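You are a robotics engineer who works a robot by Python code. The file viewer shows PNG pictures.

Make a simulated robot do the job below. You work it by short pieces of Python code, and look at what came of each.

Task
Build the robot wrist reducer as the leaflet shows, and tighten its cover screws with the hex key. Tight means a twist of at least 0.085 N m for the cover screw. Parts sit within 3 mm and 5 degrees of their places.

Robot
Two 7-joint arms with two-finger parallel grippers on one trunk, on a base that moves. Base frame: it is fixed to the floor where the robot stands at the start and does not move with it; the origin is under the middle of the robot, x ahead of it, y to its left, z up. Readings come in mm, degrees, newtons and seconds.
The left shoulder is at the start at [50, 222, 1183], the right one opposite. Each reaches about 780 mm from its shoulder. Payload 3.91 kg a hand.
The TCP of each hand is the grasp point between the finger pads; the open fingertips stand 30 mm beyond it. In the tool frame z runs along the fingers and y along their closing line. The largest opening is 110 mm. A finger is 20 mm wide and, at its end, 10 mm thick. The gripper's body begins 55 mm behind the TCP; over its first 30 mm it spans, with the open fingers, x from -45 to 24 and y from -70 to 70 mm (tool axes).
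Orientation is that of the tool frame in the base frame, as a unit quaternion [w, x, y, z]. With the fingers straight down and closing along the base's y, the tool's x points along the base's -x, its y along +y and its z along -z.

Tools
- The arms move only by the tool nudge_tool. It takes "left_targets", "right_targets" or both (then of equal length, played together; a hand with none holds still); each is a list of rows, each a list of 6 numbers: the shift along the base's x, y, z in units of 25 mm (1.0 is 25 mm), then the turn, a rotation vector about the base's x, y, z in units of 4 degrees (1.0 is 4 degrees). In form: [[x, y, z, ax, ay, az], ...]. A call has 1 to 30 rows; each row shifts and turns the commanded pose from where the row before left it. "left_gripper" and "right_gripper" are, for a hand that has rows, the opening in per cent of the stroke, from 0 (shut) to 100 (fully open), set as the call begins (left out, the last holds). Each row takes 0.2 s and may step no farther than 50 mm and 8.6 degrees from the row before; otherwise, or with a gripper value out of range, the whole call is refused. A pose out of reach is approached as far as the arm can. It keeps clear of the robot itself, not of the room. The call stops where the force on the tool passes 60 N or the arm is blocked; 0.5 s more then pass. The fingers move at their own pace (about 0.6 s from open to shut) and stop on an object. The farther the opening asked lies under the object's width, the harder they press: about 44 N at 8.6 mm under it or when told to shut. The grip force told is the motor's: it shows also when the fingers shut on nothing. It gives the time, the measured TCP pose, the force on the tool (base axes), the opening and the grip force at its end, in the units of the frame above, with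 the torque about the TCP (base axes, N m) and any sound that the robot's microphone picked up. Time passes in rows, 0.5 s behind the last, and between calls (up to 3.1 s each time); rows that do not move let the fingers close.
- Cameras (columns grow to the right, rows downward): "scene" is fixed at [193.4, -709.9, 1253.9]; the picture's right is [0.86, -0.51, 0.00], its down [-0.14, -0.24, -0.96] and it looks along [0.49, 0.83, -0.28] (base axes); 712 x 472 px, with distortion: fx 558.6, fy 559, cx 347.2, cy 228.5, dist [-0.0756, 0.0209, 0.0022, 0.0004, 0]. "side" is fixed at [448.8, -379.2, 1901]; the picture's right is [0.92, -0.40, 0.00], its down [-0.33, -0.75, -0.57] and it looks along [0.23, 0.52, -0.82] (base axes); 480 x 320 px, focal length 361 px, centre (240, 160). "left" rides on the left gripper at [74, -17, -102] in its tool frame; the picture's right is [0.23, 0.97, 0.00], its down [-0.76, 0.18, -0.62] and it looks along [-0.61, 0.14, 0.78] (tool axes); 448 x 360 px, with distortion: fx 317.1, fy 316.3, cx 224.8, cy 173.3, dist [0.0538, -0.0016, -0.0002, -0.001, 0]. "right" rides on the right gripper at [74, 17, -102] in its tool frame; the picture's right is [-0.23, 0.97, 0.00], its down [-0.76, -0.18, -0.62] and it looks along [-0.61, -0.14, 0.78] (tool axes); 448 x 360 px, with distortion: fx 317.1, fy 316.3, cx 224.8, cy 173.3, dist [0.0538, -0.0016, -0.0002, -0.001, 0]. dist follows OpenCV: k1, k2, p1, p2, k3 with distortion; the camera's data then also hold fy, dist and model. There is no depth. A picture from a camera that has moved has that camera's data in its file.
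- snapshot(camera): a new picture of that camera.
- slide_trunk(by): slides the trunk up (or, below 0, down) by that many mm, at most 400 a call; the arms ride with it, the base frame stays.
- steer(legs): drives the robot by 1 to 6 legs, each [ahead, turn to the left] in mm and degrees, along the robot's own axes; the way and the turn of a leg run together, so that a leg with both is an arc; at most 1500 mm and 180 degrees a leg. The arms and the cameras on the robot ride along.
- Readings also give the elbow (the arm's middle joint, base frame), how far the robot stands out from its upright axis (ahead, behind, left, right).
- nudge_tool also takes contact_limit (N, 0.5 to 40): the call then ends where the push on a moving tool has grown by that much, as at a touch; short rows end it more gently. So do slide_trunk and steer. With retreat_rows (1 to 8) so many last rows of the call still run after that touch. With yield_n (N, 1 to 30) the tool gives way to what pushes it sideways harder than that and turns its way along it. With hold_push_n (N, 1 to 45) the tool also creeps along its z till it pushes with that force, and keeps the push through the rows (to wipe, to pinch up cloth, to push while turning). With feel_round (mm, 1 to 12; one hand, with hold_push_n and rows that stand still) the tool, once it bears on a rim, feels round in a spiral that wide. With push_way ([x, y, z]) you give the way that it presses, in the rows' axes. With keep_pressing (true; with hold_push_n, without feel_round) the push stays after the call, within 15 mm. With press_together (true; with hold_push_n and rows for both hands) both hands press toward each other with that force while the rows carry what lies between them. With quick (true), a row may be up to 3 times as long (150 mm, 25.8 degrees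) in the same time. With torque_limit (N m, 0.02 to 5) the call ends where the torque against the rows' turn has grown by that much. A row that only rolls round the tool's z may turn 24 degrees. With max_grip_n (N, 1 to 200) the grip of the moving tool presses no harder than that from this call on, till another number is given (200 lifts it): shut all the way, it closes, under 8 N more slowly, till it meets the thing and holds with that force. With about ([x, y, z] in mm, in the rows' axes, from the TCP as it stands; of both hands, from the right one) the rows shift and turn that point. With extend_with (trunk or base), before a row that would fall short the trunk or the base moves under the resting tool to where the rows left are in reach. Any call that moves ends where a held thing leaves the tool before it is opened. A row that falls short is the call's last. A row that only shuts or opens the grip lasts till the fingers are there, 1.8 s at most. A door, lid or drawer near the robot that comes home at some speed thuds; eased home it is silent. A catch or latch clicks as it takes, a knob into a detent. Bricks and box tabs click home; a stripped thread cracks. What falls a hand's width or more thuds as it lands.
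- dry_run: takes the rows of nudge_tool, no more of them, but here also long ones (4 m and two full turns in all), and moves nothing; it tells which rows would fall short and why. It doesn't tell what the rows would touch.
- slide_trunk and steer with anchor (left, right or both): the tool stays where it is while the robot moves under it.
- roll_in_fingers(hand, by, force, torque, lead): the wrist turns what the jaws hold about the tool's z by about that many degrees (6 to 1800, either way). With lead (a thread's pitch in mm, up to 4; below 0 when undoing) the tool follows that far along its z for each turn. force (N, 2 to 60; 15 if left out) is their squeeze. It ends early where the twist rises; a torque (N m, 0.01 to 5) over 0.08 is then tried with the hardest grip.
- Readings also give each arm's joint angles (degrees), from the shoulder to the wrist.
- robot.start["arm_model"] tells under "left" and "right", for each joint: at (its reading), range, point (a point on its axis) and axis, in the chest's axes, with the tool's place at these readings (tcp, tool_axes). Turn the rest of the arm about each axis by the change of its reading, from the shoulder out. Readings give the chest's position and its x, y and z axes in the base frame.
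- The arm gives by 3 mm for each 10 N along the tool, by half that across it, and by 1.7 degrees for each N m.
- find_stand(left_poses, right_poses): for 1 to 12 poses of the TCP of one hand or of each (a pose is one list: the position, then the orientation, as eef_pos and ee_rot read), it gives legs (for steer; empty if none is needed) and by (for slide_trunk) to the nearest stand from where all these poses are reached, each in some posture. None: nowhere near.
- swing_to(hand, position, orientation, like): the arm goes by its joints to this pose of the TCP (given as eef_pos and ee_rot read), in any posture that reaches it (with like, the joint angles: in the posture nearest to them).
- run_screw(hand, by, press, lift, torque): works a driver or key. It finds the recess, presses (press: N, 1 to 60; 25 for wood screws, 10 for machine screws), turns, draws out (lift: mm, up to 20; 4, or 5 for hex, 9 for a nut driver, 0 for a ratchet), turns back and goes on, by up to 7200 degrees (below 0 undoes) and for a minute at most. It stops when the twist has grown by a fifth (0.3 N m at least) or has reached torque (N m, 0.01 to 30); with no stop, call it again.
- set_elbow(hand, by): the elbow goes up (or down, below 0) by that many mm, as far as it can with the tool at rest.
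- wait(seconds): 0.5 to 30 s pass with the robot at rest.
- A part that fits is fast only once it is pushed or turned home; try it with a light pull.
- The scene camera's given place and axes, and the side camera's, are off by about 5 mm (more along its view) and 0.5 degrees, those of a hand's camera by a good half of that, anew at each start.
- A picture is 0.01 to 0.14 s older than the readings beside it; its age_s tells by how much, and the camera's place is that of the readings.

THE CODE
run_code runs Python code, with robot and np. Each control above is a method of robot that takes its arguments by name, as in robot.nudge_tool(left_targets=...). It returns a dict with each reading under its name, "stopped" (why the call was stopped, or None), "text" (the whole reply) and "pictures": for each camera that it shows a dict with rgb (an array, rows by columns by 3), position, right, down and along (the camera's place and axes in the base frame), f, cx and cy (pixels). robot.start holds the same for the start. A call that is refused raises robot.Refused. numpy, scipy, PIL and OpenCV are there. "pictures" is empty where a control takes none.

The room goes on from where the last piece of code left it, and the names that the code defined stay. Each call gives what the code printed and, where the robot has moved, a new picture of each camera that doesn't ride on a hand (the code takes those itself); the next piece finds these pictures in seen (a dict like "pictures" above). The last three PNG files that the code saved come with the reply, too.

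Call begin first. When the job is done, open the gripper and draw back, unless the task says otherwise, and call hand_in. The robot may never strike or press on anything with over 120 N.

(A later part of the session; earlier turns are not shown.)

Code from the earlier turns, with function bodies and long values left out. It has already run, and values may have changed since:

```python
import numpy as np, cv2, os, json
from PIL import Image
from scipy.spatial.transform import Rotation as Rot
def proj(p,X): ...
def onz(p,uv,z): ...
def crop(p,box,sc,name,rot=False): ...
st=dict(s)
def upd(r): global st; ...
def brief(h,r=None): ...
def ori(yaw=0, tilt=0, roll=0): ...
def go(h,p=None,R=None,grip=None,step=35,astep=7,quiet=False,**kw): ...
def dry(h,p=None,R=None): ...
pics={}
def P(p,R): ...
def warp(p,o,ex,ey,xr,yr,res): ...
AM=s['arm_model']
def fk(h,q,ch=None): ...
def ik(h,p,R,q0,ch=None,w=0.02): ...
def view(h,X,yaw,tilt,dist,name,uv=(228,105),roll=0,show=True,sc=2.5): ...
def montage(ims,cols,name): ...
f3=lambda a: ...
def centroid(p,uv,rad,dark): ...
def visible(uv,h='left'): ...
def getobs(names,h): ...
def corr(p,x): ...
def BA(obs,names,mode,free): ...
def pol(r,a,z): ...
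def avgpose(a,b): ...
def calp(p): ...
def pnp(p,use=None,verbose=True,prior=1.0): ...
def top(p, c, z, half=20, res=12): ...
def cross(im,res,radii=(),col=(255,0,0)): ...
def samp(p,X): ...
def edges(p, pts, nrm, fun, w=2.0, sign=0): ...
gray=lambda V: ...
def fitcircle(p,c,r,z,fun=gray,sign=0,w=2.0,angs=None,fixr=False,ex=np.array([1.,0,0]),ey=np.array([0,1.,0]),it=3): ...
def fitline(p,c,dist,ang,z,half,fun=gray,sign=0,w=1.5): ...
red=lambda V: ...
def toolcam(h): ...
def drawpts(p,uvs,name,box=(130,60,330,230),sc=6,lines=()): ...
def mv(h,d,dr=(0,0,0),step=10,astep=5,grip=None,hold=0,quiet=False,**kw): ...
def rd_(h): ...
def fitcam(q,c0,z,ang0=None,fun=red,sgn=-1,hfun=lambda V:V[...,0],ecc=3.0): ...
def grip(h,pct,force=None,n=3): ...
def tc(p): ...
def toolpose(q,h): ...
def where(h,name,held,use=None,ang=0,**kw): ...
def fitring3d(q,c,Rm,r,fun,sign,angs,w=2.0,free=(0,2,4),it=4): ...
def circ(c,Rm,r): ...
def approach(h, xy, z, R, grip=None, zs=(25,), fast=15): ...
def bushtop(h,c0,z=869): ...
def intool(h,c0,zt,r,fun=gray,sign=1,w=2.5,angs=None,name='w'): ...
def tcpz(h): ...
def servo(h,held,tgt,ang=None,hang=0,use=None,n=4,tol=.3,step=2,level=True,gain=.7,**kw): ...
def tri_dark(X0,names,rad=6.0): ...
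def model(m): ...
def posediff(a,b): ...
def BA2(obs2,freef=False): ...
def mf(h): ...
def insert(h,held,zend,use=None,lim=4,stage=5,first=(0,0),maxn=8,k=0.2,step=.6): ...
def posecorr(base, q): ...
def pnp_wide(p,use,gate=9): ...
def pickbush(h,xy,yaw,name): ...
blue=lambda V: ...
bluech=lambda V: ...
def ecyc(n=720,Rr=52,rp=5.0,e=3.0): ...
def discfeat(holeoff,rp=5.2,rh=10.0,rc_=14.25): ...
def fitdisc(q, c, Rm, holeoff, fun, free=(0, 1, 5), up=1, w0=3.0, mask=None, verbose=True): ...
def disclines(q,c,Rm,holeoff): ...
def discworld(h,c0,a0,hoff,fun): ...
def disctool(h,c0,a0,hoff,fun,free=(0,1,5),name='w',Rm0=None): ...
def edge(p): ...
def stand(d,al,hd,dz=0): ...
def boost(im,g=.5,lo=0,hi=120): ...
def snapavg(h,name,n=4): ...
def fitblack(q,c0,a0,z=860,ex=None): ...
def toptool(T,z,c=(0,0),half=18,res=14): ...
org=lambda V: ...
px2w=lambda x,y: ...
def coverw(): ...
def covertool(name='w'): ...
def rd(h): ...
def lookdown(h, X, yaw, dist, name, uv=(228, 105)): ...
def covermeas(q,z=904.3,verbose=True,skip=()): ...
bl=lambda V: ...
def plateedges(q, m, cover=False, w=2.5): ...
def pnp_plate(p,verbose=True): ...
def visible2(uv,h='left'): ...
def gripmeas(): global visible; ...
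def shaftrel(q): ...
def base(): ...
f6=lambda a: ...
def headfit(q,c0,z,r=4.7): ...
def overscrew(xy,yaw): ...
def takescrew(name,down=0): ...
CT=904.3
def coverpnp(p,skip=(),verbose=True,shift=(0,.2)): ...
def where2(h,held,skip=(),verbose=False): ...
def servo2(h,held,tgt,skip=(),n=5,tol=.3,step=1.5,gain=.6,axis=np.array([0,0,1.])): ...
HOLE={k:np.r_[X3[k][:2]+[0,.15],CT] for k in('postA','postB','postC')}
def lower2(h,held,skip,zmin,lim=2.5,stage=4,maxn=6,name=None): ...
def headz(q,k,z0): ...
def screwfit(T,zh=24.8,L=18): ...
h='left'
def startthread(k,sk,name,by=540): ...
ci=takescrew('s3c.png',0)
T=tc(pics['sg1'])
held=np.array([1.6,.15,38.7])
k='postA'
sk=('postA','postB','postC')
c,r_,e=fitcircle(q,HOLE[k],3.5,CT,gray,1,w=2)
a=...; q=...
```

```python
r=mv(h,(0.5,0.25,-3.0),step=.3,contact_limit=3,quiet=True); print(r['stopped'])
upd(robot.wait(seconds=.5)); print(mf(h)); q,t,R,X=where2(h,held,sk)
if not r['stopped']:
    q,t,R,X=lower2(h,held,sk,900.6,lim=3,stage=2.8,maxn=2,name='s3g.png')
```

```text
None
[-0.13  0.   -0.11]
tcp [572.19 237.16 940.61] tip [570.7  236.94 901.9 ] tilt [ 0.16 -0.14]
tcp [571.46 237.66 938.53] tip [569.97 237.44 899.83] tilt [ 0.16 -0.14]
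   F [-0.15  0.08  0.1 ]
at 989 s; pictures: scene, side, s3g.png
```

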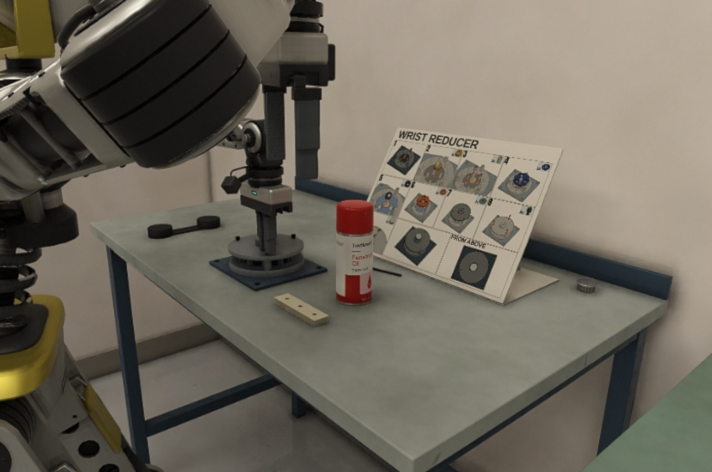

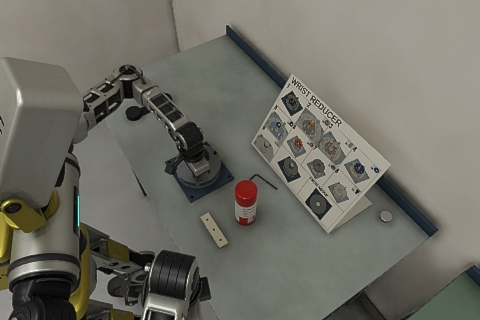

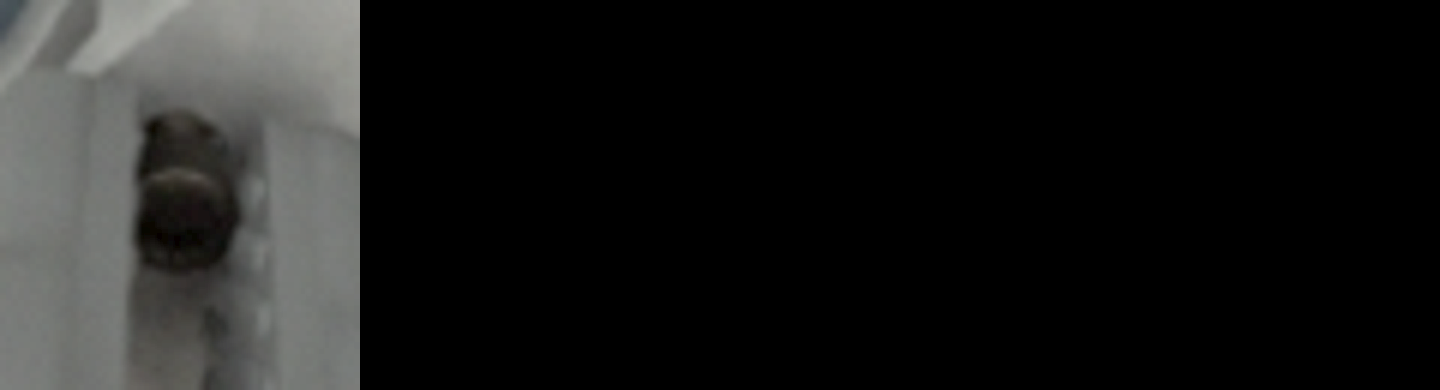

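```python
r=mv(h,(0,0,-1.0),step=.25,contact_limit=3,quiet=True); print(r['stopped'])
grip(h,18,n=4)
upd(robot.wait(seconds=.5))
q,t,R,X=where2(h,held,sk); z=headz(q,'postA',914)
a=drawpts(snapavg(h,'w',3),[],None,box=(195,95,265,165),sc=8); Image.fromarray(boost(a,.6,0,170)).save('s3l.png')
if 913<z<916.5: startthread('postA',sk,'s3m.png')
```

```text
None
left t 991.0 p [570.7 237.2 938.1] z [0.004, -0.004, -1.0] yaw 9.9 F [0.3, -1.0, 0.2] T [-0.01, 0.03, 0.0] w 19.5 g 0.0 stop None
tcp [571.34 237.55 938.53] tip [569.88 237.34 899.83] tilt [ 0.21 -0.14]
head top z 915.43 side offset -0.21 e 0.09
tcp [571.36 237.56 938.44] tip [571.41 237.8  913.44] tilt [ 0.23 -0.14]
tcp [570.75 237.31 937.93] tip [570.75 237.55 912.92] tilt [ 0.11 -0.12]
tcp [570.83 237.16 938.14] tip [570.83 237.4  913.14] tilt [ 0.13 -0.12]
tcp [570.27 237.49 938.12] tip [570.27 237.74 913.12] tilt [ 0.12 -0.12]
err [ 0.29  0.24 -0.68]
clock: 1026.8
left_eef_pos: [570.0, 237.8, 936.8]
left_ee_rot: [0.001, -0.079, 0.997, -0.002]
left_force: [0.2, -0.7, 0.3]
left_mean force: [0.12, -0.06, 0.07]
left_ft_torque: [0.0, 0.0, 0.01]
left_grip_width: 14.9
left_grasp_force: 0.1
left_joint angles: [66.4, 50.8, -73.1, 116.4, -104.0, 94.7, -98.6]
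left_elbow: [466.3, 508.6, 1107.5]
right_eef_pos: [427.9, -190.8, 1179.9]
right_ee_rot: [0.001, 0.081, 0.997, 0.001]
right_force: [0.8, -0.4, 0.3]
right_mean force: [0.02, 0.14, 0.05]
right_ft_tor
left t 1026.8 p [570.  237.8 936.8] z [0.002, -0.004, -1.0] yaw 9.1 F [0.2, -0.7, 0.3] T [0.0, 0.0, 0.01] w 14.9 g 0.1 stop None
tcp [570.9  237.86 937.35] tip [570.92 238.09 912.35] tilt [ 0.14 -0.17]
head top z 911.39 side offset -1.67 e 0.46
at 1027 s; pictures: scene, side, s3l.png, s3m.png
```

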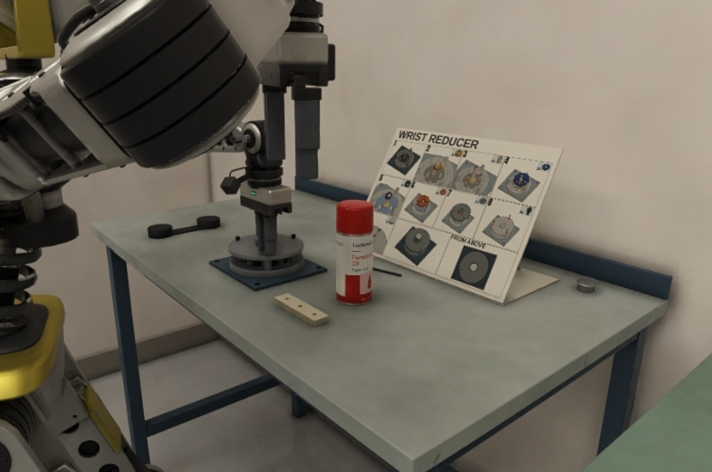

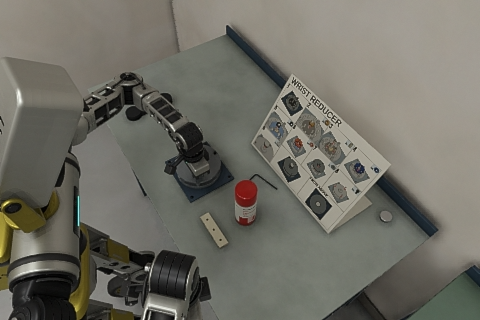

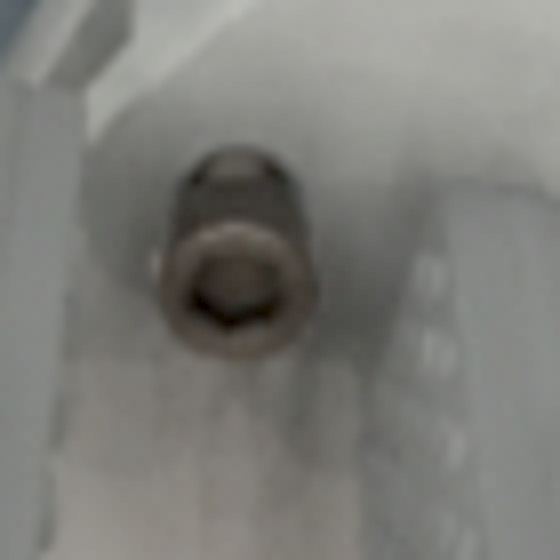

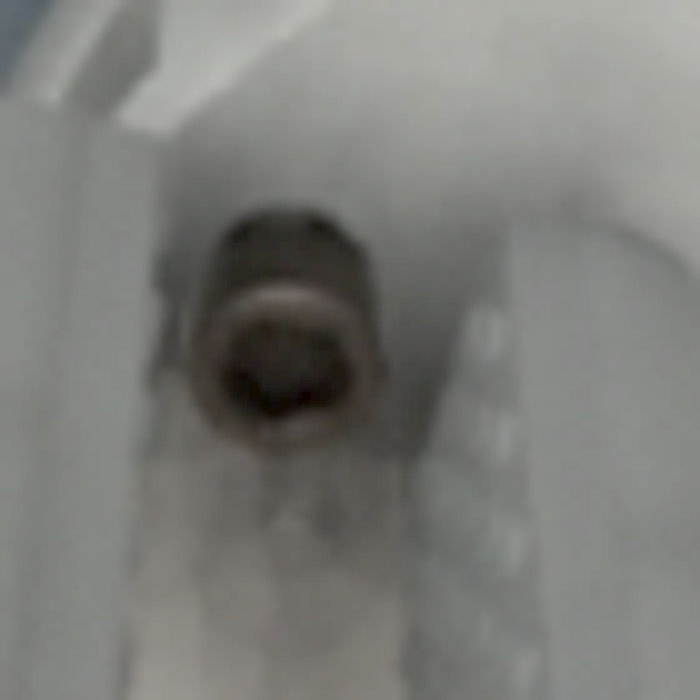

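```python
mv(h,(0,0,15),step=1.5,contact_limit=4,quiet=True)
grip(h,60,n=3); upd(robot.wait(seconds=.5))
q=coverpnp(snapavg(h,'w',3),sk); z=headz(q,'postA',913.5); z=headz(q,'postB',913.5)
p=pics['c5']; q5=calp(p)
KP=[onz(q5,np.array(uv)/3,852.5) for uv in [(357,548),(530,543),(527,493)]]; print(KP)
go(h,[570,238,1060],step=12)
```

```text
left t 1030.9 p [571.1 237.9 952.6] z [0.002, -0.004, -1.0] yaw 9.1 F [0.5, 0.6, 0.0] T [0.03, 0.0, -0.03] w 65.7 g 0.1 stop None
  cover fit n [45  8] 30 med 0.12 [ 0.2   0.78 -0.02  0.    0.01 -0.06  0.  ]
head top z 914.22 side offset -0.03 e 0.05
head top z 912.98 side offset -0.40 e 0.09
[array([810.03, 126.88, 852.5 ]), array([770.9 , 208.11, 852.5 ]), array([740.32, 196.53, 852.5 ])]
left t 1033.6 p [ 569.1  238.4 1059.5] z [0.002, -0.004, -1.0] yaw 9.1 F [-0.4, 0.2, 0.0] T [-0.01, 0.0, 0.01] w 65.7 g 0.0 stop None
at 1034 s; pictures: scene, side
```

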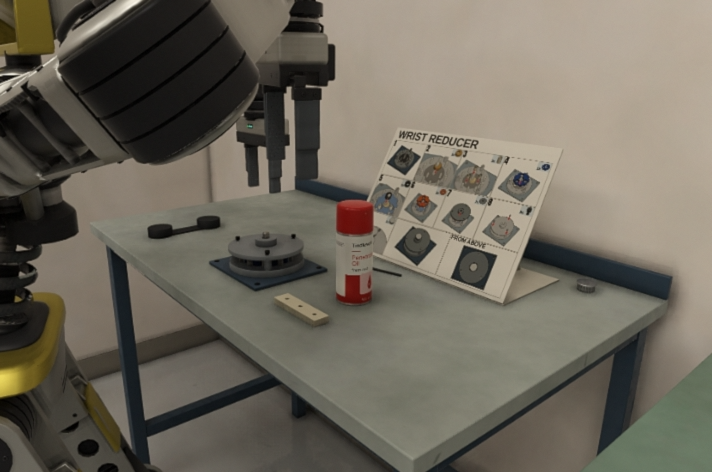

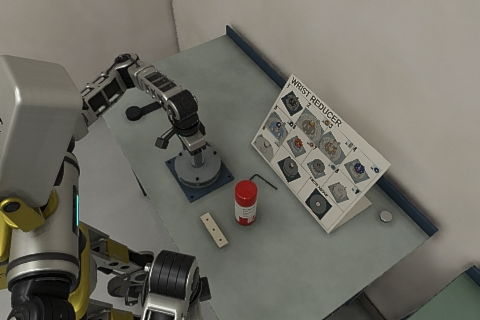

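```python
K1,K2,K3=KP
u=(K1-K2)/np.linalg.norm(K1-K2); ang=np.degrees(np.arctan2(u[1],u[0])); print(ang,np.linalg.norm(K1-K2),np.linalg.norm(K3-K2))
G=K2+u*66; print(G, edge(G), base())
for hh in ('left','right'):
    for yaw in (ang,ang+180):
        for tl in (0,):
            print(hh,round(yaw),dry(hh,[G[0],G[1],880],ori(yaw,tl)))
print(st['right_joint angles'],st['left_joint angles'])
for yaw in (ang,ang+180):
    r=robot.find_stand(right_poses=[P([G[0],G[1],880],ori(yaw,0)),P([G[0],G[1],1000],ori(yaw,0))]); print(yaw,r['text'])
print(robot.start['arm_model']['right'])
```

```text
-64.27726467001222 90.16509120455324 32.702002569684204
base [158.5, 109.9, -9.7] [-272.  479.] None
[799.54 148.65 852.5 ] (np.float64(366.5015842369436), np.float64(412.5541443868454)) [158.5, 109.9, -9.7]
left -64 left hand would fall short: row 8, 9, 10, 11 (row 8: joint 7 at its end (1 is at the shoulder); short by 6.0 mm and 1.0 degrees; the last pose is in reach with the trunk moved by -50.0 mm; with extend_with the robot looks for a place from which the rows are in reach)
left 116 left hand would fall short: row 16 (row 16: joint 4 at its end (1 is at the shoulder); short by 8.0 mm and 3.0 degrees; the last pose is in reach with the trunk moved by -50.0 mm; with extend_with the robot looks for a place from which the rows are in reach)
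right -64 right hand would fall short: row 14, 15, 16, 17 (row 14: joint 2 at its end (1 is at the shoulder); short by 21.0 mm and 2.0 degrees; no clear posture reaches the last pose from here; it does with the base 300.0 mm ahead and 0.0 to the left; with extend_with the robot looks for a place from which the rows are in reach)
right 116 right hand would fall short: row 9, 10, 11, 12, 13, 14, 15, 16, 17, 18 (row 9: joint 7 at its end (1 is at the shoulder); short by 15.0 mm and 3.0 degrees; no clear posture reaches the last pose from here; it does with the base 300.0 mm ahead and 0.0 to the left; with extend_with the robot looks for a place from which the rows are in reach)
[113.5, 63.9, -77.4, 120.8, -62.1, 112.3, -116.4] [85.0, 50.4, -71.2, 116.6, -86.2, 104.5, -95.3]
-64.27726467001222 legs: [[0.0, 45.0], [106.1, 0.0], [0.0, -15.0]]
by: 0.0
115.72273532998778 legs: [[0.0, 45.0], [106.1, 0.0], [0.0, -15.0]]
by: 0.0
{'at': [109.17, 11.12, -70.89, 81.49, -73.14, 114.35, -102.76], 'range': [[-66.0, 170.0], [-23.0, 147.0], [-147.0, 147.0], [2.0, 144.0], [-164.0, 164.0], [-115.0, 115.0], [-172.0, 172.0]], 'point': [[50.0, -157.8, 0.0], [50.0, -222.2, 0.0], [132.7, -239.5, 28.8], [327.1, -261.1, 103.3], [363.8, -185.8, 146.6], [403.2, -11.8, 227.4], [403.1, -11.7, 172.4]], 'axis': [[0.0, -1.0, 0.0], [0.3283, 0.0, -0.9446], [0.9268, -0.1928, 0.3222], [-0.3699, -0.3212, 0.8718], [0.201, 0.8884, 0.4126], [-0.9754, 0.2206, 0.0002], [-0.0002, 0.0004, -1.0]], 'slides': [False, False, False, False, False, False, False], 'tcp': [403.1, -11.7, 37.4], 'tool_axes': [[-1.0, -0.0003, 0.0002], [-0.0003, 1.0, 0.0004], [-0.0002, 0.0004, -1.0]]}
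at 1034 s; pictures: scene, side
```

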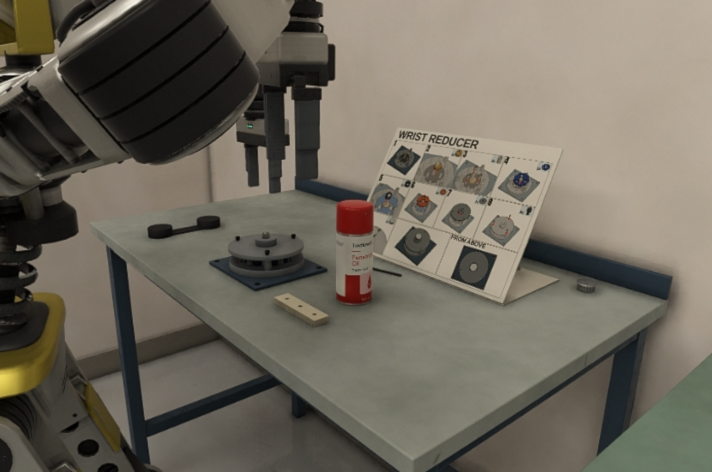

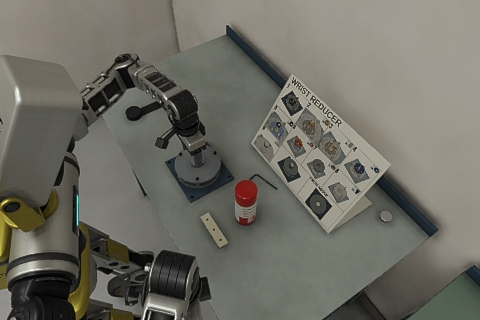

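```python
h='left'
go(h,[600,260,1090],step=15,quiet=True)
print(dry(h,[715,225,1075],ori(0,12)))
go(h,[715,225,1075],ori(-10,12),step=15,grip=100)
upd(robot.wait(seconds=.5))
p=snapavg(h,'key0',3); crop(p,(0,0,448,260),2.5,'key0.png')
```

```text
every row is in reach
left t 1036.7 p [ 713.7  223.6 1073.9] z [0.203, -0.036, -0.979] yaw -9.9 F [-0.6, -0.5, 0.5] T [0.0, 0.03, 0.03] w 109.9 g 0.1 stop None
at 1037 s; pictures: scene, side, key0.png
```

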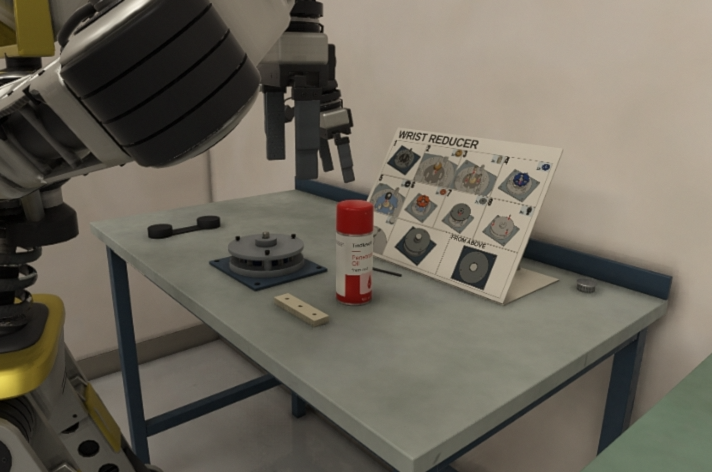

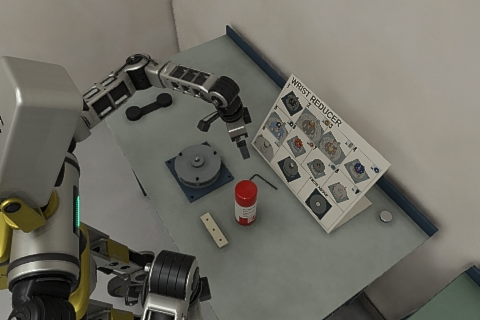

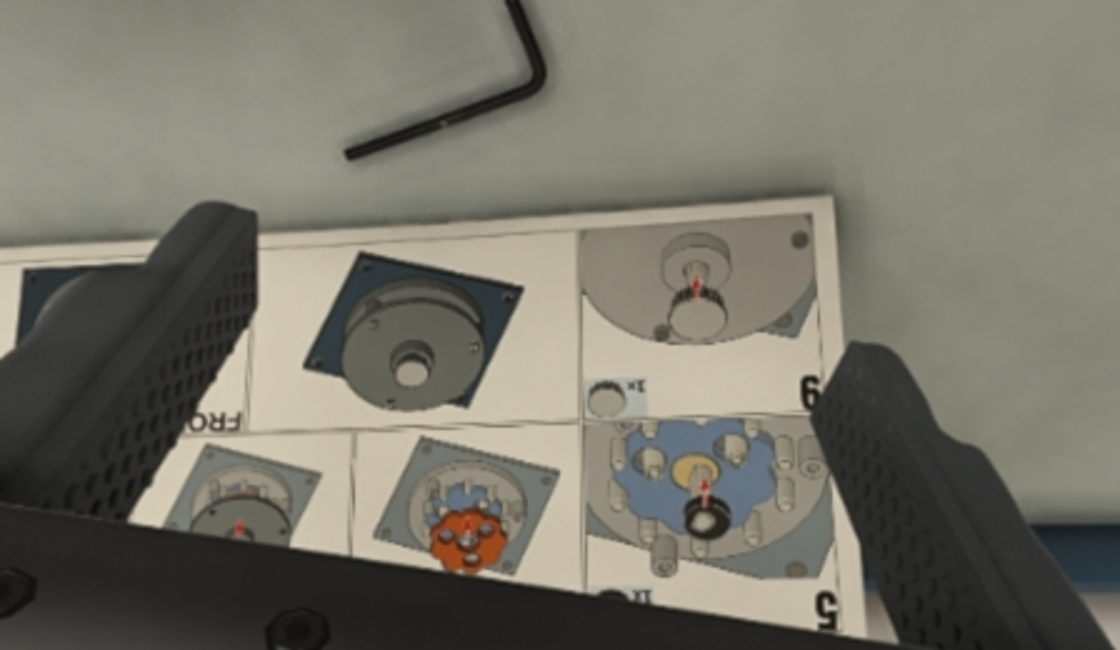

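```python
q=calp(pics['key0'])
print('leaf foot',onz(q,np.array([832,197])/2.5,851),onz(q,np.array([260,232])/2.5,851))
print('key',onz(q,np.array([346,155])/2.5,852.5))
go(h,[755,205,1040],ori(10,0),step=10,grip=100,quiet=True)
go(h,[765,200,985],ori(20,0),step=4,contact_limit=3)
upd(robot.wait(seconds=.5))
p=snapavg(h,'key1',4); q=calp(p)
im=top(q,(785,170),852.5,half=80,res=6); Image.fromarray(boost(im,.6,0,170)).save('key1t.png'); crop(p,(0,0,448,260),2.5,'key1.png')
```

```text
leaf foot [811.73 336.86 851.  ] [855.23  76.79 851.  ]
key [809.39 124.79 852.5 ]
left t 1042.1 p [766.5 199.5 986.1] z [-0.0, 0.002, -1.0] yaw 20.3 F [-0.1, -0.4, -0.7] T [0.04, 0.0, 0.0] w 109.9 g 0.1 stop None
at 1043 s; pictures: scene, side, key1t.png, key1.png
```

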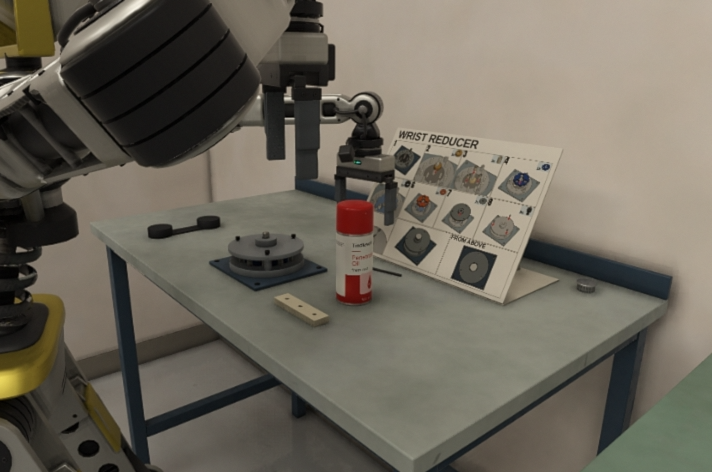

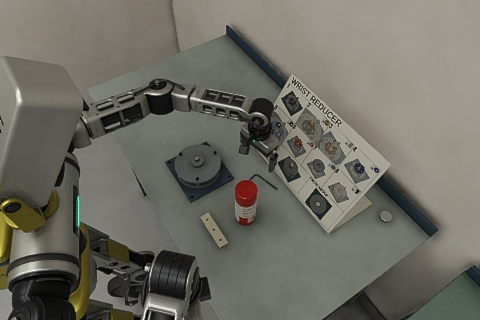

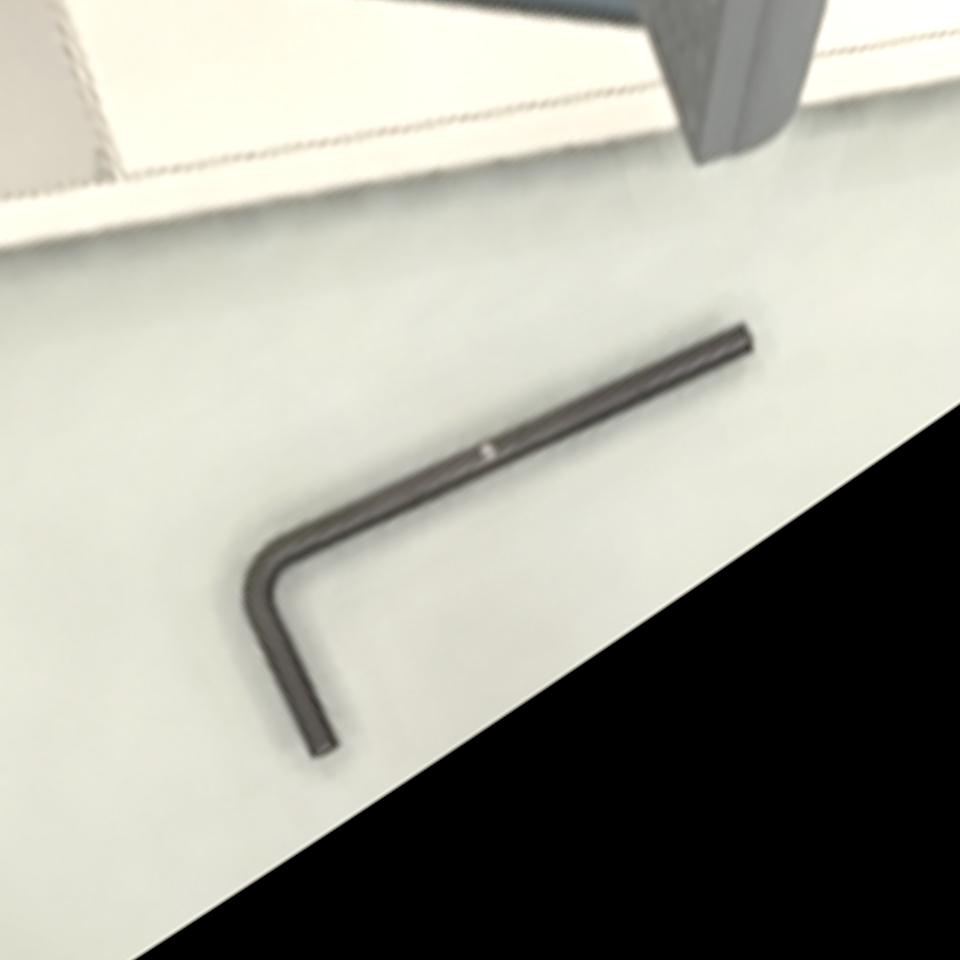

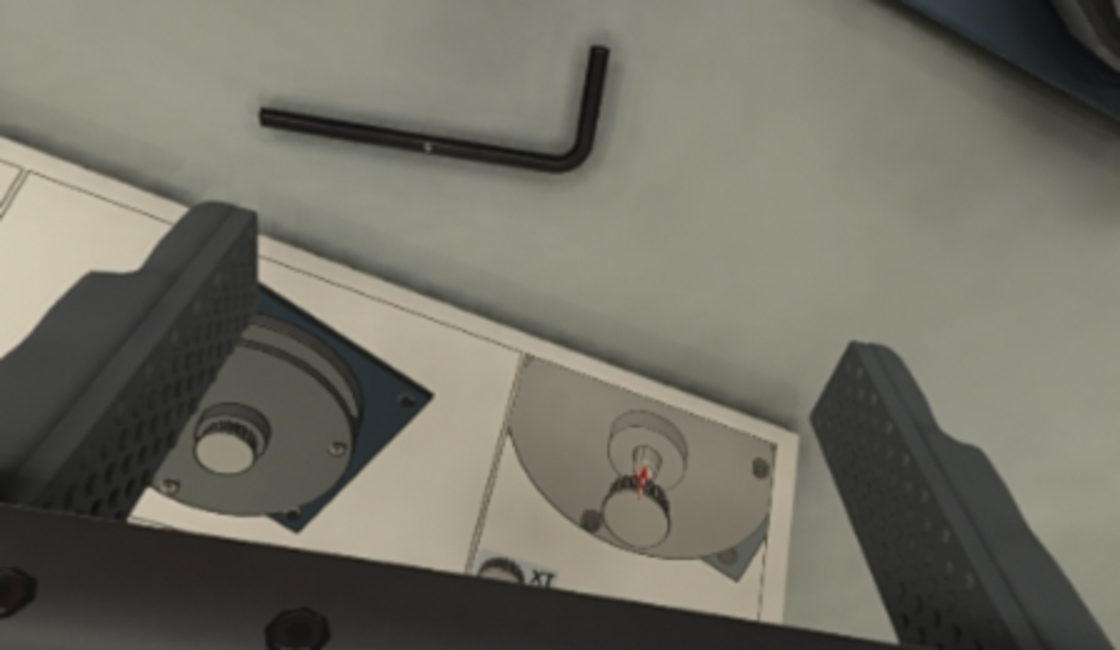

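```python
KEY0=dict(tip=np.array([809.0,125.2,852.8]),corner=np.array([769.8,209.3,852.8]),short=np.array([739.7,196.0,852.8]))
print(st['left_joint angles'],st['left_elbow'], robot.start['arm_model']['left']['range'])
print([k for k in st.keys()])
```

```text
[85.8, 23.3, -82.9, 55.3, -96.5, 92.3, -118.8] [534.1, 373.7, 1162.4] [[-66.0, 170.0], [-23.0, 147.0], [-147.0, 147.0], [2.0, 144.0], [-164.0, 164.0], [-115.0, 115.0], [-172.0, 172.0]]
['stopped', 'text', 'clock', 'left_eef_pos', 'left_ee_rot', 'left_force', 'left_ft_torque', 'left_grip_width', 'left_grasp_force', 'left_joint angles', 'left_elbow', 'right_eef_pos', 'right_ee_rot', 'right_force', 'right_ft_torque', 'right_grip_width', 'right_grasp_force', 'right_joint angles', 'right_elbow', 'trunk travel left (down, up)', 'robot x, y, heading', 'stands out', 'chest position', 'chest axes', 'pictures', 'arm_model', "left joints allow a turn about the tool's z of", "right joints allow a turn about the tool's z of", 'left hand out of reach, approached as far as the arm can', 'left_mean force', 'right_mean force', 'stopped in row 16 (left hand)', 'stopped in row 9 (left hand)', 'stopped in row 14 (left hand)', 'stopped in row 6 (right hand)', 'stopped in row 8 (left hand)', 'stopped in row 10 (left hand)', 'stopped in row 25 (left hand)', 'stopped in row 7 (left hand)', 'stopped in row 13 (left hand)', 'stopped in row 3 (left hand)', 'fingers rolled', 'strokes']
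at 1043 s; pictures: none, as the robot has not moved
```

```python
def margin(h,q):
    lo,hi=np.array(AM[h]['range']).T; return np.minimum(q-lo,hi-q)
def track(h,poses,q0,ch=None,n=6):
    # follow straight interpolation with own IK
    q=np.array(q0,float); p0,R0_,_=fk(h,q,ch); worst=99; err=0
    for p1,R1 in poses:
        rv=Rot.from_matrix(R1@R0_.T).as_rotvec()
        for a in np.linspace(0,1,n+1)[1:]:
            q,e=ik(h,p0+(p1-p0)*a,Rot.from_rotvec(rv*a).as_matrix()@R0_,q,ch); worst=min(worst,margin(h,q).min()); err=max(err,e)
        p0,R0_=p1,R1
    return q,worst,err
qL=np.array(st['left_joint angles']); qR=np.array(st['right_joint angles'])
for yaw in (115,-65):
    print(yaw,track('left',[(np.array([796,153,1000.]),ori(yaw,0)),(np.array([796,153,881.]),ori(yaw,0))],qL))
import time
t0=time.time(); res=[]
Hc=np.array([560,40,1130.])
for yl in (-90,-60,-30,0,30,60,90):
  for tl in (-45,0,45,90):
    for sg in (1,-1):
        pass
# parametrise by the right hand's approach d and the left hand's approach about it
def frames(azR,elR,phi,sgL,sgR):
    d=np.array([np.cos(np.radians(azR))*np.cos(np.radians(elR)),np.sin(np.radians(azR))*np.cos(np.radians(elR)),-np.sin(np.radians(elR))])
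    a=np.array([np.sin(np.radians(azR)),-np.cos(np.radians(azR)),0]); b=np.cross(d,a)   # a: to the right of d, b: 'down'
    zL=np.cos(np.radians(phi))*a+np.sin(np.radians(phi))*b
    xL=sgL*d; RL=np.c_[xL,np.cross(zL,xL),zL]; yR=sgR*zL; RR=np.c_[np.cross(yR,d),yR,d]
    return RL,RR
for azR in (0,35,70):
  for elR in (0,45,85):
    for phi in (0,45,90):
      for sg in (1,-1):
        RL,RR=frames(azR,elR,phi,sg,sg)
        best=None
        for j7 in (-100,0,100):
            q0=np.array([70,40,-70,90,-80,50,j7]); q,e=ik('left',Hc-RL[:,2]*27,RL,q0)
            if e<1 and (best is None or margin('left',q).min()>best[0]): best=(margin('left',q).min(),q)
        bR=None
        for j7 in (-100,0,100):
            q0=np.array([80,40,-70,90,-80,50,j7]); q,e=ik('right',Hc-RR[:,2]*50,RR,q0)
            if e<1 and (bR is None or margin('right',q).min()>bR[0]): bR=(margin('right',q).min(),q)
        print(azR,elR,phi,sg,'L',None if best is None else (round(best[0]),best[1].round().tolist()),'R',None if bR is None else (round(bR[0]),bR[1].round().tolist()))
print(time.time()-t0)
```

```text
115 (array([ 78.26,  -3.49, -82.54,   7.84, -99.74,  78.96, -44.02]), np.float64(5.844743685263032), np.float64(2.1794163359797487))
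-65 (array([  92.94,   15.75, -123.1 ,   64.13,  -89.97,   55.48, -172.  ]), np.float64(6.477307579189073e-11), np.float64(71.61236040782639))
0 0 0 1 L (24, [75.0, 56.0, -84.0, 120.0, -6.0, 17.0, -4.0]) R (1, [18.0, 3.0, -61.0, 143.0, -48.0, -82.0, -146.0])
0 0 0 -1 L (24, [41.0, 44.0, -41.0, 120.0, -65.0, 34.0, -135.0]) R (1, [24.0, 6.0, -64.0, 143.0, -46.0, -87.0, 39.0])
0 0 45 1 L (31, [107.0, 43.0, -91.0, 113.0, -65.0, 51.0, 77.0]) R (1, [6.0, -4.0, -56.0, 143.0, -50.0, -71.0, -110.0])
0 0 45 -1 L (31, [87.0, 40.0, -67.0, 113.0, -78.0, 66.0, -97.0]) R (1, [11.0, -1.0, -58.0, 143.0, -49.0, -76.0, 74.0])
0 0 90 1 L (29, [127.0, 11.0, -106.0, 86.0, -54.0, 86.0, 78.0]) R (1, [21.0, 5.0, -63.0, 143.0, -47.0, -85.0, -53.0])
0 0 90 -1 L (12, [107.0, 12.0, -81.0, 86.0, -73.0, 103.0, -93.0]) R (1, [-0.0, -8.0, -54.0, 143.0, -50.0, -66.0, 109.0])
0 45 0 1 L (24, [63.0, 55.0, -70.0, 120.0, -30.0, 20.0, 62.0]) R (16, [117.0, 22.0, -87.0, 128.0, -107.0, 91.0, 98.0])
0 45 0 -1 L (24, [47.0, 49.0, -50.0, 120.0, -57.0, 28.0, -96.0]) R (16, [115.0, 22.0, -85.0, 128.0, -108.0, 93.0, -83.0])
0 45 45 1 L (41, [87.0, 35.0, -76.0, 88.0, -39.0, 74.0, 80.0]) R (16, [113.0, 21.0, -83.0, 128.0, -109.0, 95.0, 141.0])
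0 45 45 -1 L (35, [78.0, 32.0, -62.0, 88.0, -49.0, 80.0, -94.0]) R (16, [120.0, 22.0, -89.0, 128.0, -106.0, 88.0, -37.0])
0 45 90 1 L (0, [112.0, -2.0, -120.0, 44.0, -16.0, 115.0, 56.0]) R (1, [122.0, 22.0, -91.0, 128.0, -105.0, 86.0, -171.0])
0 45 90 -1 L (0, [112.0, -2.0, -119.0, 44.0, -17.0, 115.0, -124.0]) R (16, [116.0, 22.0, -86.0, 128.0, -107.0, 92.0, 7.0])
0 85 0 1 L (24, [72.0, 56.0, -80.0, 120.0, -12.0, 18.0, 86.0]) R (30, [129.0, 14.0, -104.0, 90.0, -56.0, 85.0, 62.0])
0 85 0 -1 L (24, [55.0, 52.0, -59.0, 120.0, -45.0, 23.0, -65.0]) R (13, [111.0, 14.0, -81.0, 90.0, -74.0, 102.0, -111.0])
0 85 45 1 L (32, [76.0, 30.0, -74.0, 75.0, -18.0, 83.0, 92.0]) R (27, [142.0, 9.0, -120.0, 90.0, -41.0, 75.0, 97.0])
0 85 45 -1 L (28, [67.0, 26.0, -58.0, 75.0, -31.0, 87.0, -80.0]) R (16, [114.0, 15.0, -84.0, 90.0, -71.0, 99.0, -67.0])
0 85 90 1 L None R (19, [128.0, 14.0, -101.0, 90.0, -58.0, 87.0, 153.0])
0 85 90 -1 L None R (19, [117.0, 15.0, -89.0, 90.0, -68.0, 96.0, -23.0])
35 0 0 1 L (2, [22.0, 28.0, -36.0, 142.0, -162.0, 48.0, 114.0]) R None
35 0 0 -1 L (2, [18.0, 22.0, -31.0, 142.0, -158.0, 51.0, -75.0]) R None
35 0 45 1 L (17, [81.0, 32.0, -58.0, 127.0, -113.0, 85.0, 134.0]) R None
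35 0 45 -1 L (17, [90.0, 35.0, -67.0, 127.0, -109.0, 77.0, -43.0]) R None
35 0 90 1 L (20, [116.0, 12.0, -93.0, 86.0, -65.0, 95.0, 119.0]) R None
35 0 90 -1 L (14, [109.0, 12.0, -84.0, 86.0, -71.0, 101.0, -59.0]) R None
35 45 0 1 L (2, [14.0, 15.0, -27.0, 142.0, -154.0, 54.0, 140.0]) R (14, [97.0, 40.0, -70.0, 130.0, -104.0, 74.0, 49.0])
35 45 0 -1 L (2, [11.0, 9.0, -23.0, 142.0, -152.0, 57.0, -48.0]) R (14, [102.0, 41.0, -75.0, 130.0, -102.0, 70.0, -130.0])
35 45 45 1 L (26, [91.0, 50.0, -81.0, 118.0, -67.0, 41.0, 125.0]) R (14, [93.0, 39.0, -67.0, 130.0, -105.0, 77.0, 94.0])
35 45 45 -1 L (26, [80.0, 48.0, -67.0, 118.0, -75.0, 48.0, -51.0]) R (14, [99.0, 41.0, -73.0, 130.0, -103.0, 73.0, -85.0])
35 45 90 1 L (22, [99.0, 22.0, -85.0, 73.0, -40.0, 93.0, 102.0]) R (14, [97.0, 40.0, -71.0, 130.0, -103.0, 74.0, 139.0])
35 45 90 -1 L (17, [91.0, 20.0, -72.0, 73.0, -50.0, 98.0, -73.0]) R (14, [96.0, 40.0, -69.0, 130.0, -104.0, 75.0, -41.0])
35 85 0 1 L (2, [75.0, 51.0, -90.0, 142.0, -14.0, -46.0, 84.0]) R (26, [123.0, 17.0, -96.0, 90.0, -61.0, 89.0, 29.0])
35 85 0 -1 L (2, [21.0, 26.0, -35.0, 142.0, -161.0, 49.0, 16.0]) R (13, [108.0, 16.0, -78.0, 90.0, -74.0, 102.0, -146.0])
35 85 45 1 L (33, [75.0, 52.0, -80.0, 111.0, -18.0, 33.0, 95.0]) R (32, [131.0, 15.0, -106.0, 90.0, -53.0, 83.0, 69.0])
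35 85 45 -1 L (33, [58.0, 48.0, -58.0, 111.0, -41.0, 39.0, -67.0]) R (15, [111.0, 16.0, -81.0, 90.0, -72.0, 100.0, -102.0])
35 85 90 1 L (18, [78.0, 22.0, -75.0, 63.0, -19.0, 97.0, 94.0]) R (25, [121.0, 17.0, -94.0, 90.0, -62.0, 90.0, 119.0])
35 85 90 -1 L (15, [71.0, 19.0, -60.0, 63.0, -30.0, 100.0, -79.0]) R (18, [114.0, 17.0, -84.0, 90.0, -70.0, 97.0, -58.0])
70 0 0 1 L (5, [128.0, -4.0, -127.0, 139.0, -154.0, 106.0, -124.0]) R (23, [53.0, 58.0, -58.0, 121.0, -36.0, 25.0, -68.0])
70 0 0 -1 L (5, [3.0, -10.0, -50.0, 139.0, -46.0, -64.0, 109.0]) R (23, [49.0, 57.0, -53.0, 121.0, -42.0, 26.0, 117.0])
70 0 45 1 L (0, [84.0, 13.0, -63.0, 125.0, -129.0, 115.0, 171.0]) R (23, [64.0, 61.0, -71.0, 121.0, -20.0, 22.0, -37.0])
70 0 45 -1 L (19, [110.0, 20.0, -85.0, 125.0, -113.0, 92.0, 5.0]) R (23, [59.0, 60.0, -65.0, 121.0, -27.0, 23.0, 149.0])
70 0 90 1 L (20, [121.0, 12.0, -99.0, 86.0, -60.0, 91.0, 152.0]) R (23, [51.0, 58.0, -56.0, 121.0, -39.0, 25.0, 24.0])
70 0 90 -1 L (16, [112.0, 12.0, -87.0, 86.0, -69.0, 99.0, -25.0]) R (23, [36.0, 49.0, -37.0, 121.0, -60.0, 35.0, -140.0])
70 45 0 1 L (5, [11.0, -3.0, -54.0, 139.0, -45.0, -72.0, -18.0]) R (30, [98.0, 46.0, -77.0, 114.0, -69.0, 61.0, -10.0])
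70 45 0 -1 L (3, [120.0, 2.0, -123.0, 139.0, -161.0, 110.0, 91.0]) R (8, [112.0, 47.0, -94.0, 114.0, -60.0, 52.0, 164.0])
70 45 45 1 L (7, [40.0, 2.0, -24.0, 137.0, -146.0, 106.0, 157.0]) R (30, [104.0, 47.0, -84.0, 114.0, -65.0, 57.0, 33.0])
70 45 45 -1 L (7, [61.0, 31.0, -47.0, 137.0, -131.0, 81.0, 4.0]) R (30, [83.0, 42.0, -59.0, 114.0, -78.0, 72.0, -142.0])
70 45 90 1 L (36, [104.0, 38.0, -90.0, 100.0, -48.0, 62.0, 136.0]) R (30, [117.0, 47.0, -99.0, 114.0, -57.0, 49.0, 72.0])
70 45 90 -1 L (44, [92.0, 37.0, -74.0, 100.0, -59.0, 70.0, -37.0]) R (30, [91.0, 45.0, -67.0, 114.0, -74.0, 66.0, -98.0])
70 85 0 1 L (5, [1.0, -11.0, -50.0, 139.0, -46.0, -63.0, 12.0]) R (22, [117.0, 17.0, -90.0, 88.0, -63.0, 93.0, -6.0])
70 85 0 -1 L (5, [22.0, 4.0, -59.0, 139.0, -43.0, -81.0, -148.0]) R (5, [130.0, 15.0, -106.0, 89.0, -51.0, 83.0, 167.0])
70 85 45 1 L (6, [51.0, 51.0, -58.0, 138.0, -157.0, 30.0, -136.0]) R (27, [123.0, 17.0, -98.0, 88.0, -58.0, 88.0, 36.0])
70 85 45 -1 L (6, [32.0, 38.0, -37.0, 138.0, -140.0, 41.0, 16.0]) R (13, [108.0, 16.0, -77.0, 89.0, -73.0, 102.0, -137.0])
70 85 90 1 L (42, [76.0, 47.0, -78.0, 102.0, -19.0, 48.0, 99.0]) R (34, [132.0, 15.0, -109.0, 88.0, -48.0, 81.0, 76.0])
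70 85 90 -1 L (42, [61.0, 43.0, -58.0, 102.0, -36.0, 53.0, -68.0]) R (15, [110.0, 17.0, -81.0, 88.0, -70.0, 100.0, -93.0])
38.96744418144226
at 1043 s; pictures: none, as the robot has not moved
```

```python
h='left'
go(h,[740,205,1080],ori(20,0),step=10,quiet=True)
go(h,[640,240,1180],ori(40,0),step=15,grip=26)
r=upd(robot.steer(legs=[[0,-15]])); print(r['stopped']); base(); brief(h); print(st['left_joint angles'],st['chest position'])
uK=(KEY0['tip']-KEY0['corner']); uK/=np.linalg.norm(uK); G=KEY0['corner']+uK*62; print(G)
print(dry(h,[G[0]-20,G[1]+20,1100],ori(115,0)))
print(track('left',[(np.array([776,173,1100.]),ori(115,0)),(np.array([796,153,881.]),ori(115,0))],st['left_joint angles']))
```

```text
left t 1047.5 p [ 640.   239.  1179.5] z [0.0, 0.0, -1.0] yaw 39.3 F [0.3, 0.3, -0.5] T [0.01, 0.02, 0.01] w 49.3 g 0.3 stop None
None
base [154.1, 109.2, -24.7] [-277.  479.] None
left t 1049.0 p [ 655.8  109.1 1176.7] z [-0.002, -0.002, -1.0] yaw 24.1 F [0.3, 0.4, 0.7] T [0.03, 0.04, -0.01] w 28.4 g 0.0 stop None
[115.0, 41.8, -91.0, 89.4, -71.0, 105.5, -81.1] [156.3, 111.3, 1185.1]
[795.99 153.1  852.8 ]
every row is in reach
(array([  85.21,   36.26, -106.29,   57.4 ,  -82.8 ,   71.83,  -19.77]), np.float64(11.039644525636845), np.float64(0.0017745904772471911))
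at 1049 s; pictures: scene, side
```

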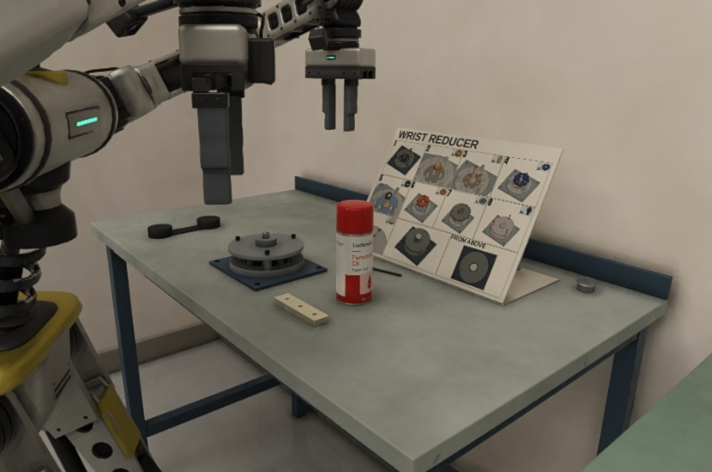

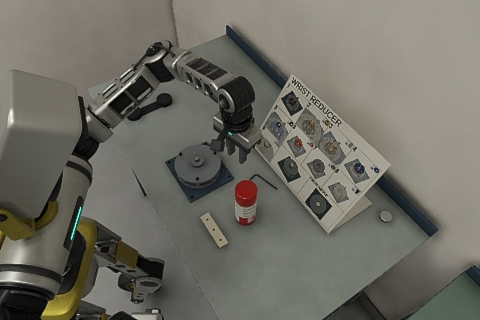

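```python
go(h,[780,170,1100],ori(115,0),step=15,astep=6)
go(h,[G[0],G[1],1020],ori(115,0),step=8,quiet=True)
go(h,[G[0],G[1],940],ori(115,0),step=4,contact_limit=2.5)
upd(robot.wait(seconds=.5)); print(st['left_joint angles'],st['left_elbow'])
p=snapavg(h,'key2',3); q=calp(p)
drawpts(q,proj(q,np.array([KEY0['tip'],KEY0['corner'],KEY0['short'],G])),'key2.png',box=(0,0,448,260),sc=3)
```

```text
left t 1052.5 p [ 781.5  169.8 1100. ] z [-0.003, -0.001, -1.0] yaw 114.9 F [0.3, -0.5, -0.2] T [0.0, -0.02, 0.0] w 28.4 g 0.0 stop None
left t 1059.6 p [795.8 152.9 941. ] z [0.007, -0.004, -1.0] yaw 114.8 F [-0.2, 0.0, -0.3] T [-0.01, -0.01, 0.02] w 28.4 g 0.1 stop None
[92.7, 39.1, -106.4, 62.9, -81.4, 77.6, -17.9] [589.8, 350.0, 1188.4]
at 1060 s; pictures: scene, side, key2.png
```

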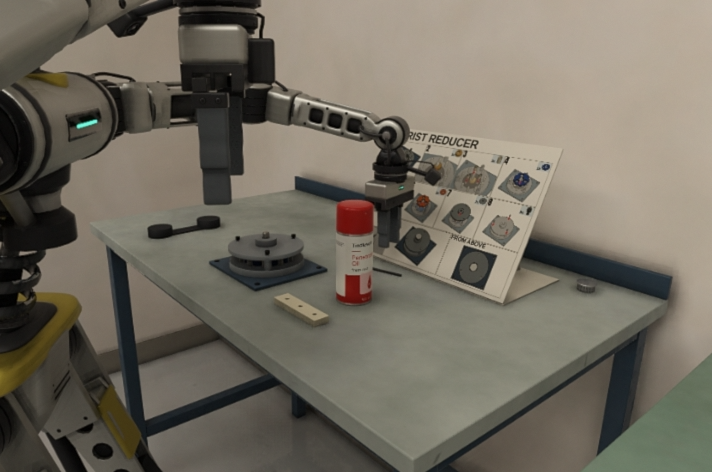

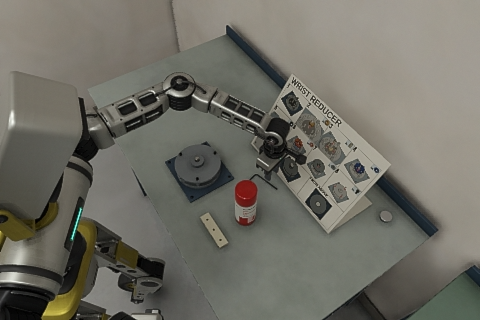

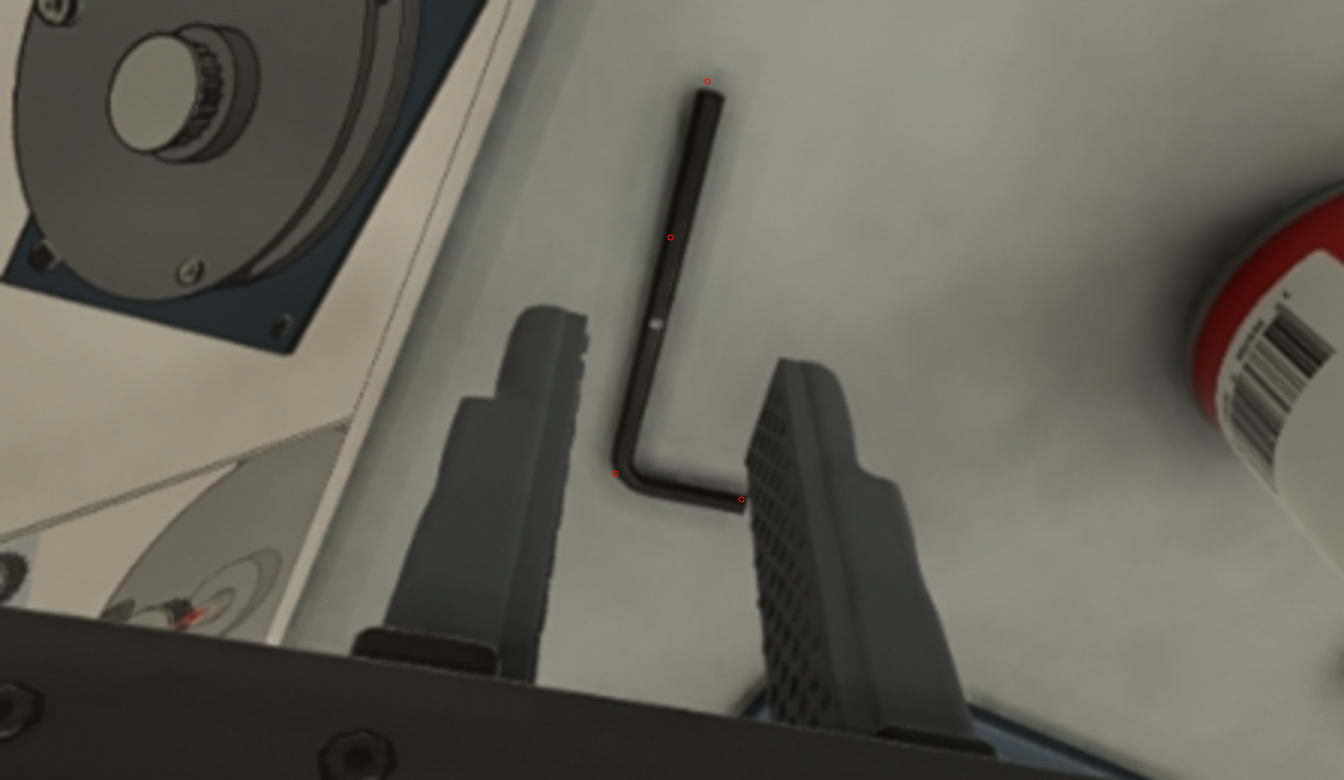

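```python
def keyline(q,a,b,ss,nz=np.array([0,0,1.]),w=4):
    # centre line of a dark bar between a and b, on the plane through a with normal nz
    a=np.array(a,float); u=(b-a)/np.linalg.norm(b-a); n=np.cross(nz,u); n/=np.linalg.norm(n)
    X=a+np.outer(ss,u)
    for ww in (w,1.2):
        N=np.tile(n,(len(ss),1))
        d1,s1=edges(q,X+2.8*n,N,gray,ww,1); d2,s2=edges(q,X-2.8*n,-N,gray,ww,1)
        mid=(d1-d2)/2; wid=5.6+d1+d2; co=np.polyfit(ss,mid,1); X=X+np.outer(np.polyval(co,ss),n)
    return X[0],(X[-1]-X[0])/np.linalg.norm(X[-1]-X[0]),np.median(wid),np.std(mid-np.polyval(co,ss))
go(h,[G[0]-1.5,G[1]+1.0,897],ori(115,0),step=1.5,contact_limit=2.5)
upd(robot.wait(seconds=.5))
p=snapavg(h,'key3',3); q=calp(p); t,R=toolpose(q,h)
a,u,wd,e=keyline(q,KEY0['corner'],KEY0['tip'],np.arange(14,88,3.)); print(a,np.degrees(np.arctan2(u[1],u[0])),wd,e,'tool',(a-t)@R,u@R,t)
im=warp(q,np.r_[t[:2],852.8],R[:,1],-R[:,0],(-45,45),(-50,80),6); Image.fromarray(boost(im,.6,0,170)).save('key3.png')
```

```text
left t 1066.3 p [794.1 153.3 895.4] z [0.003, 0.005, -1.0] yaw 114.7 F [-0.3, 0.3, 0.0] T [0.03, -0.02, 0.0] w 28.4 g 0.1 stop None
[775.58 196.55 852.8 ] -65.39458002719654 5.457898957133293 0.05005104948185485 tool [-47.16  -0.6   43.06] [ 1.  0. -0.] [794.59 153.32 895.79]
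at 1067 s; pictures: scene, side, key3.png
```

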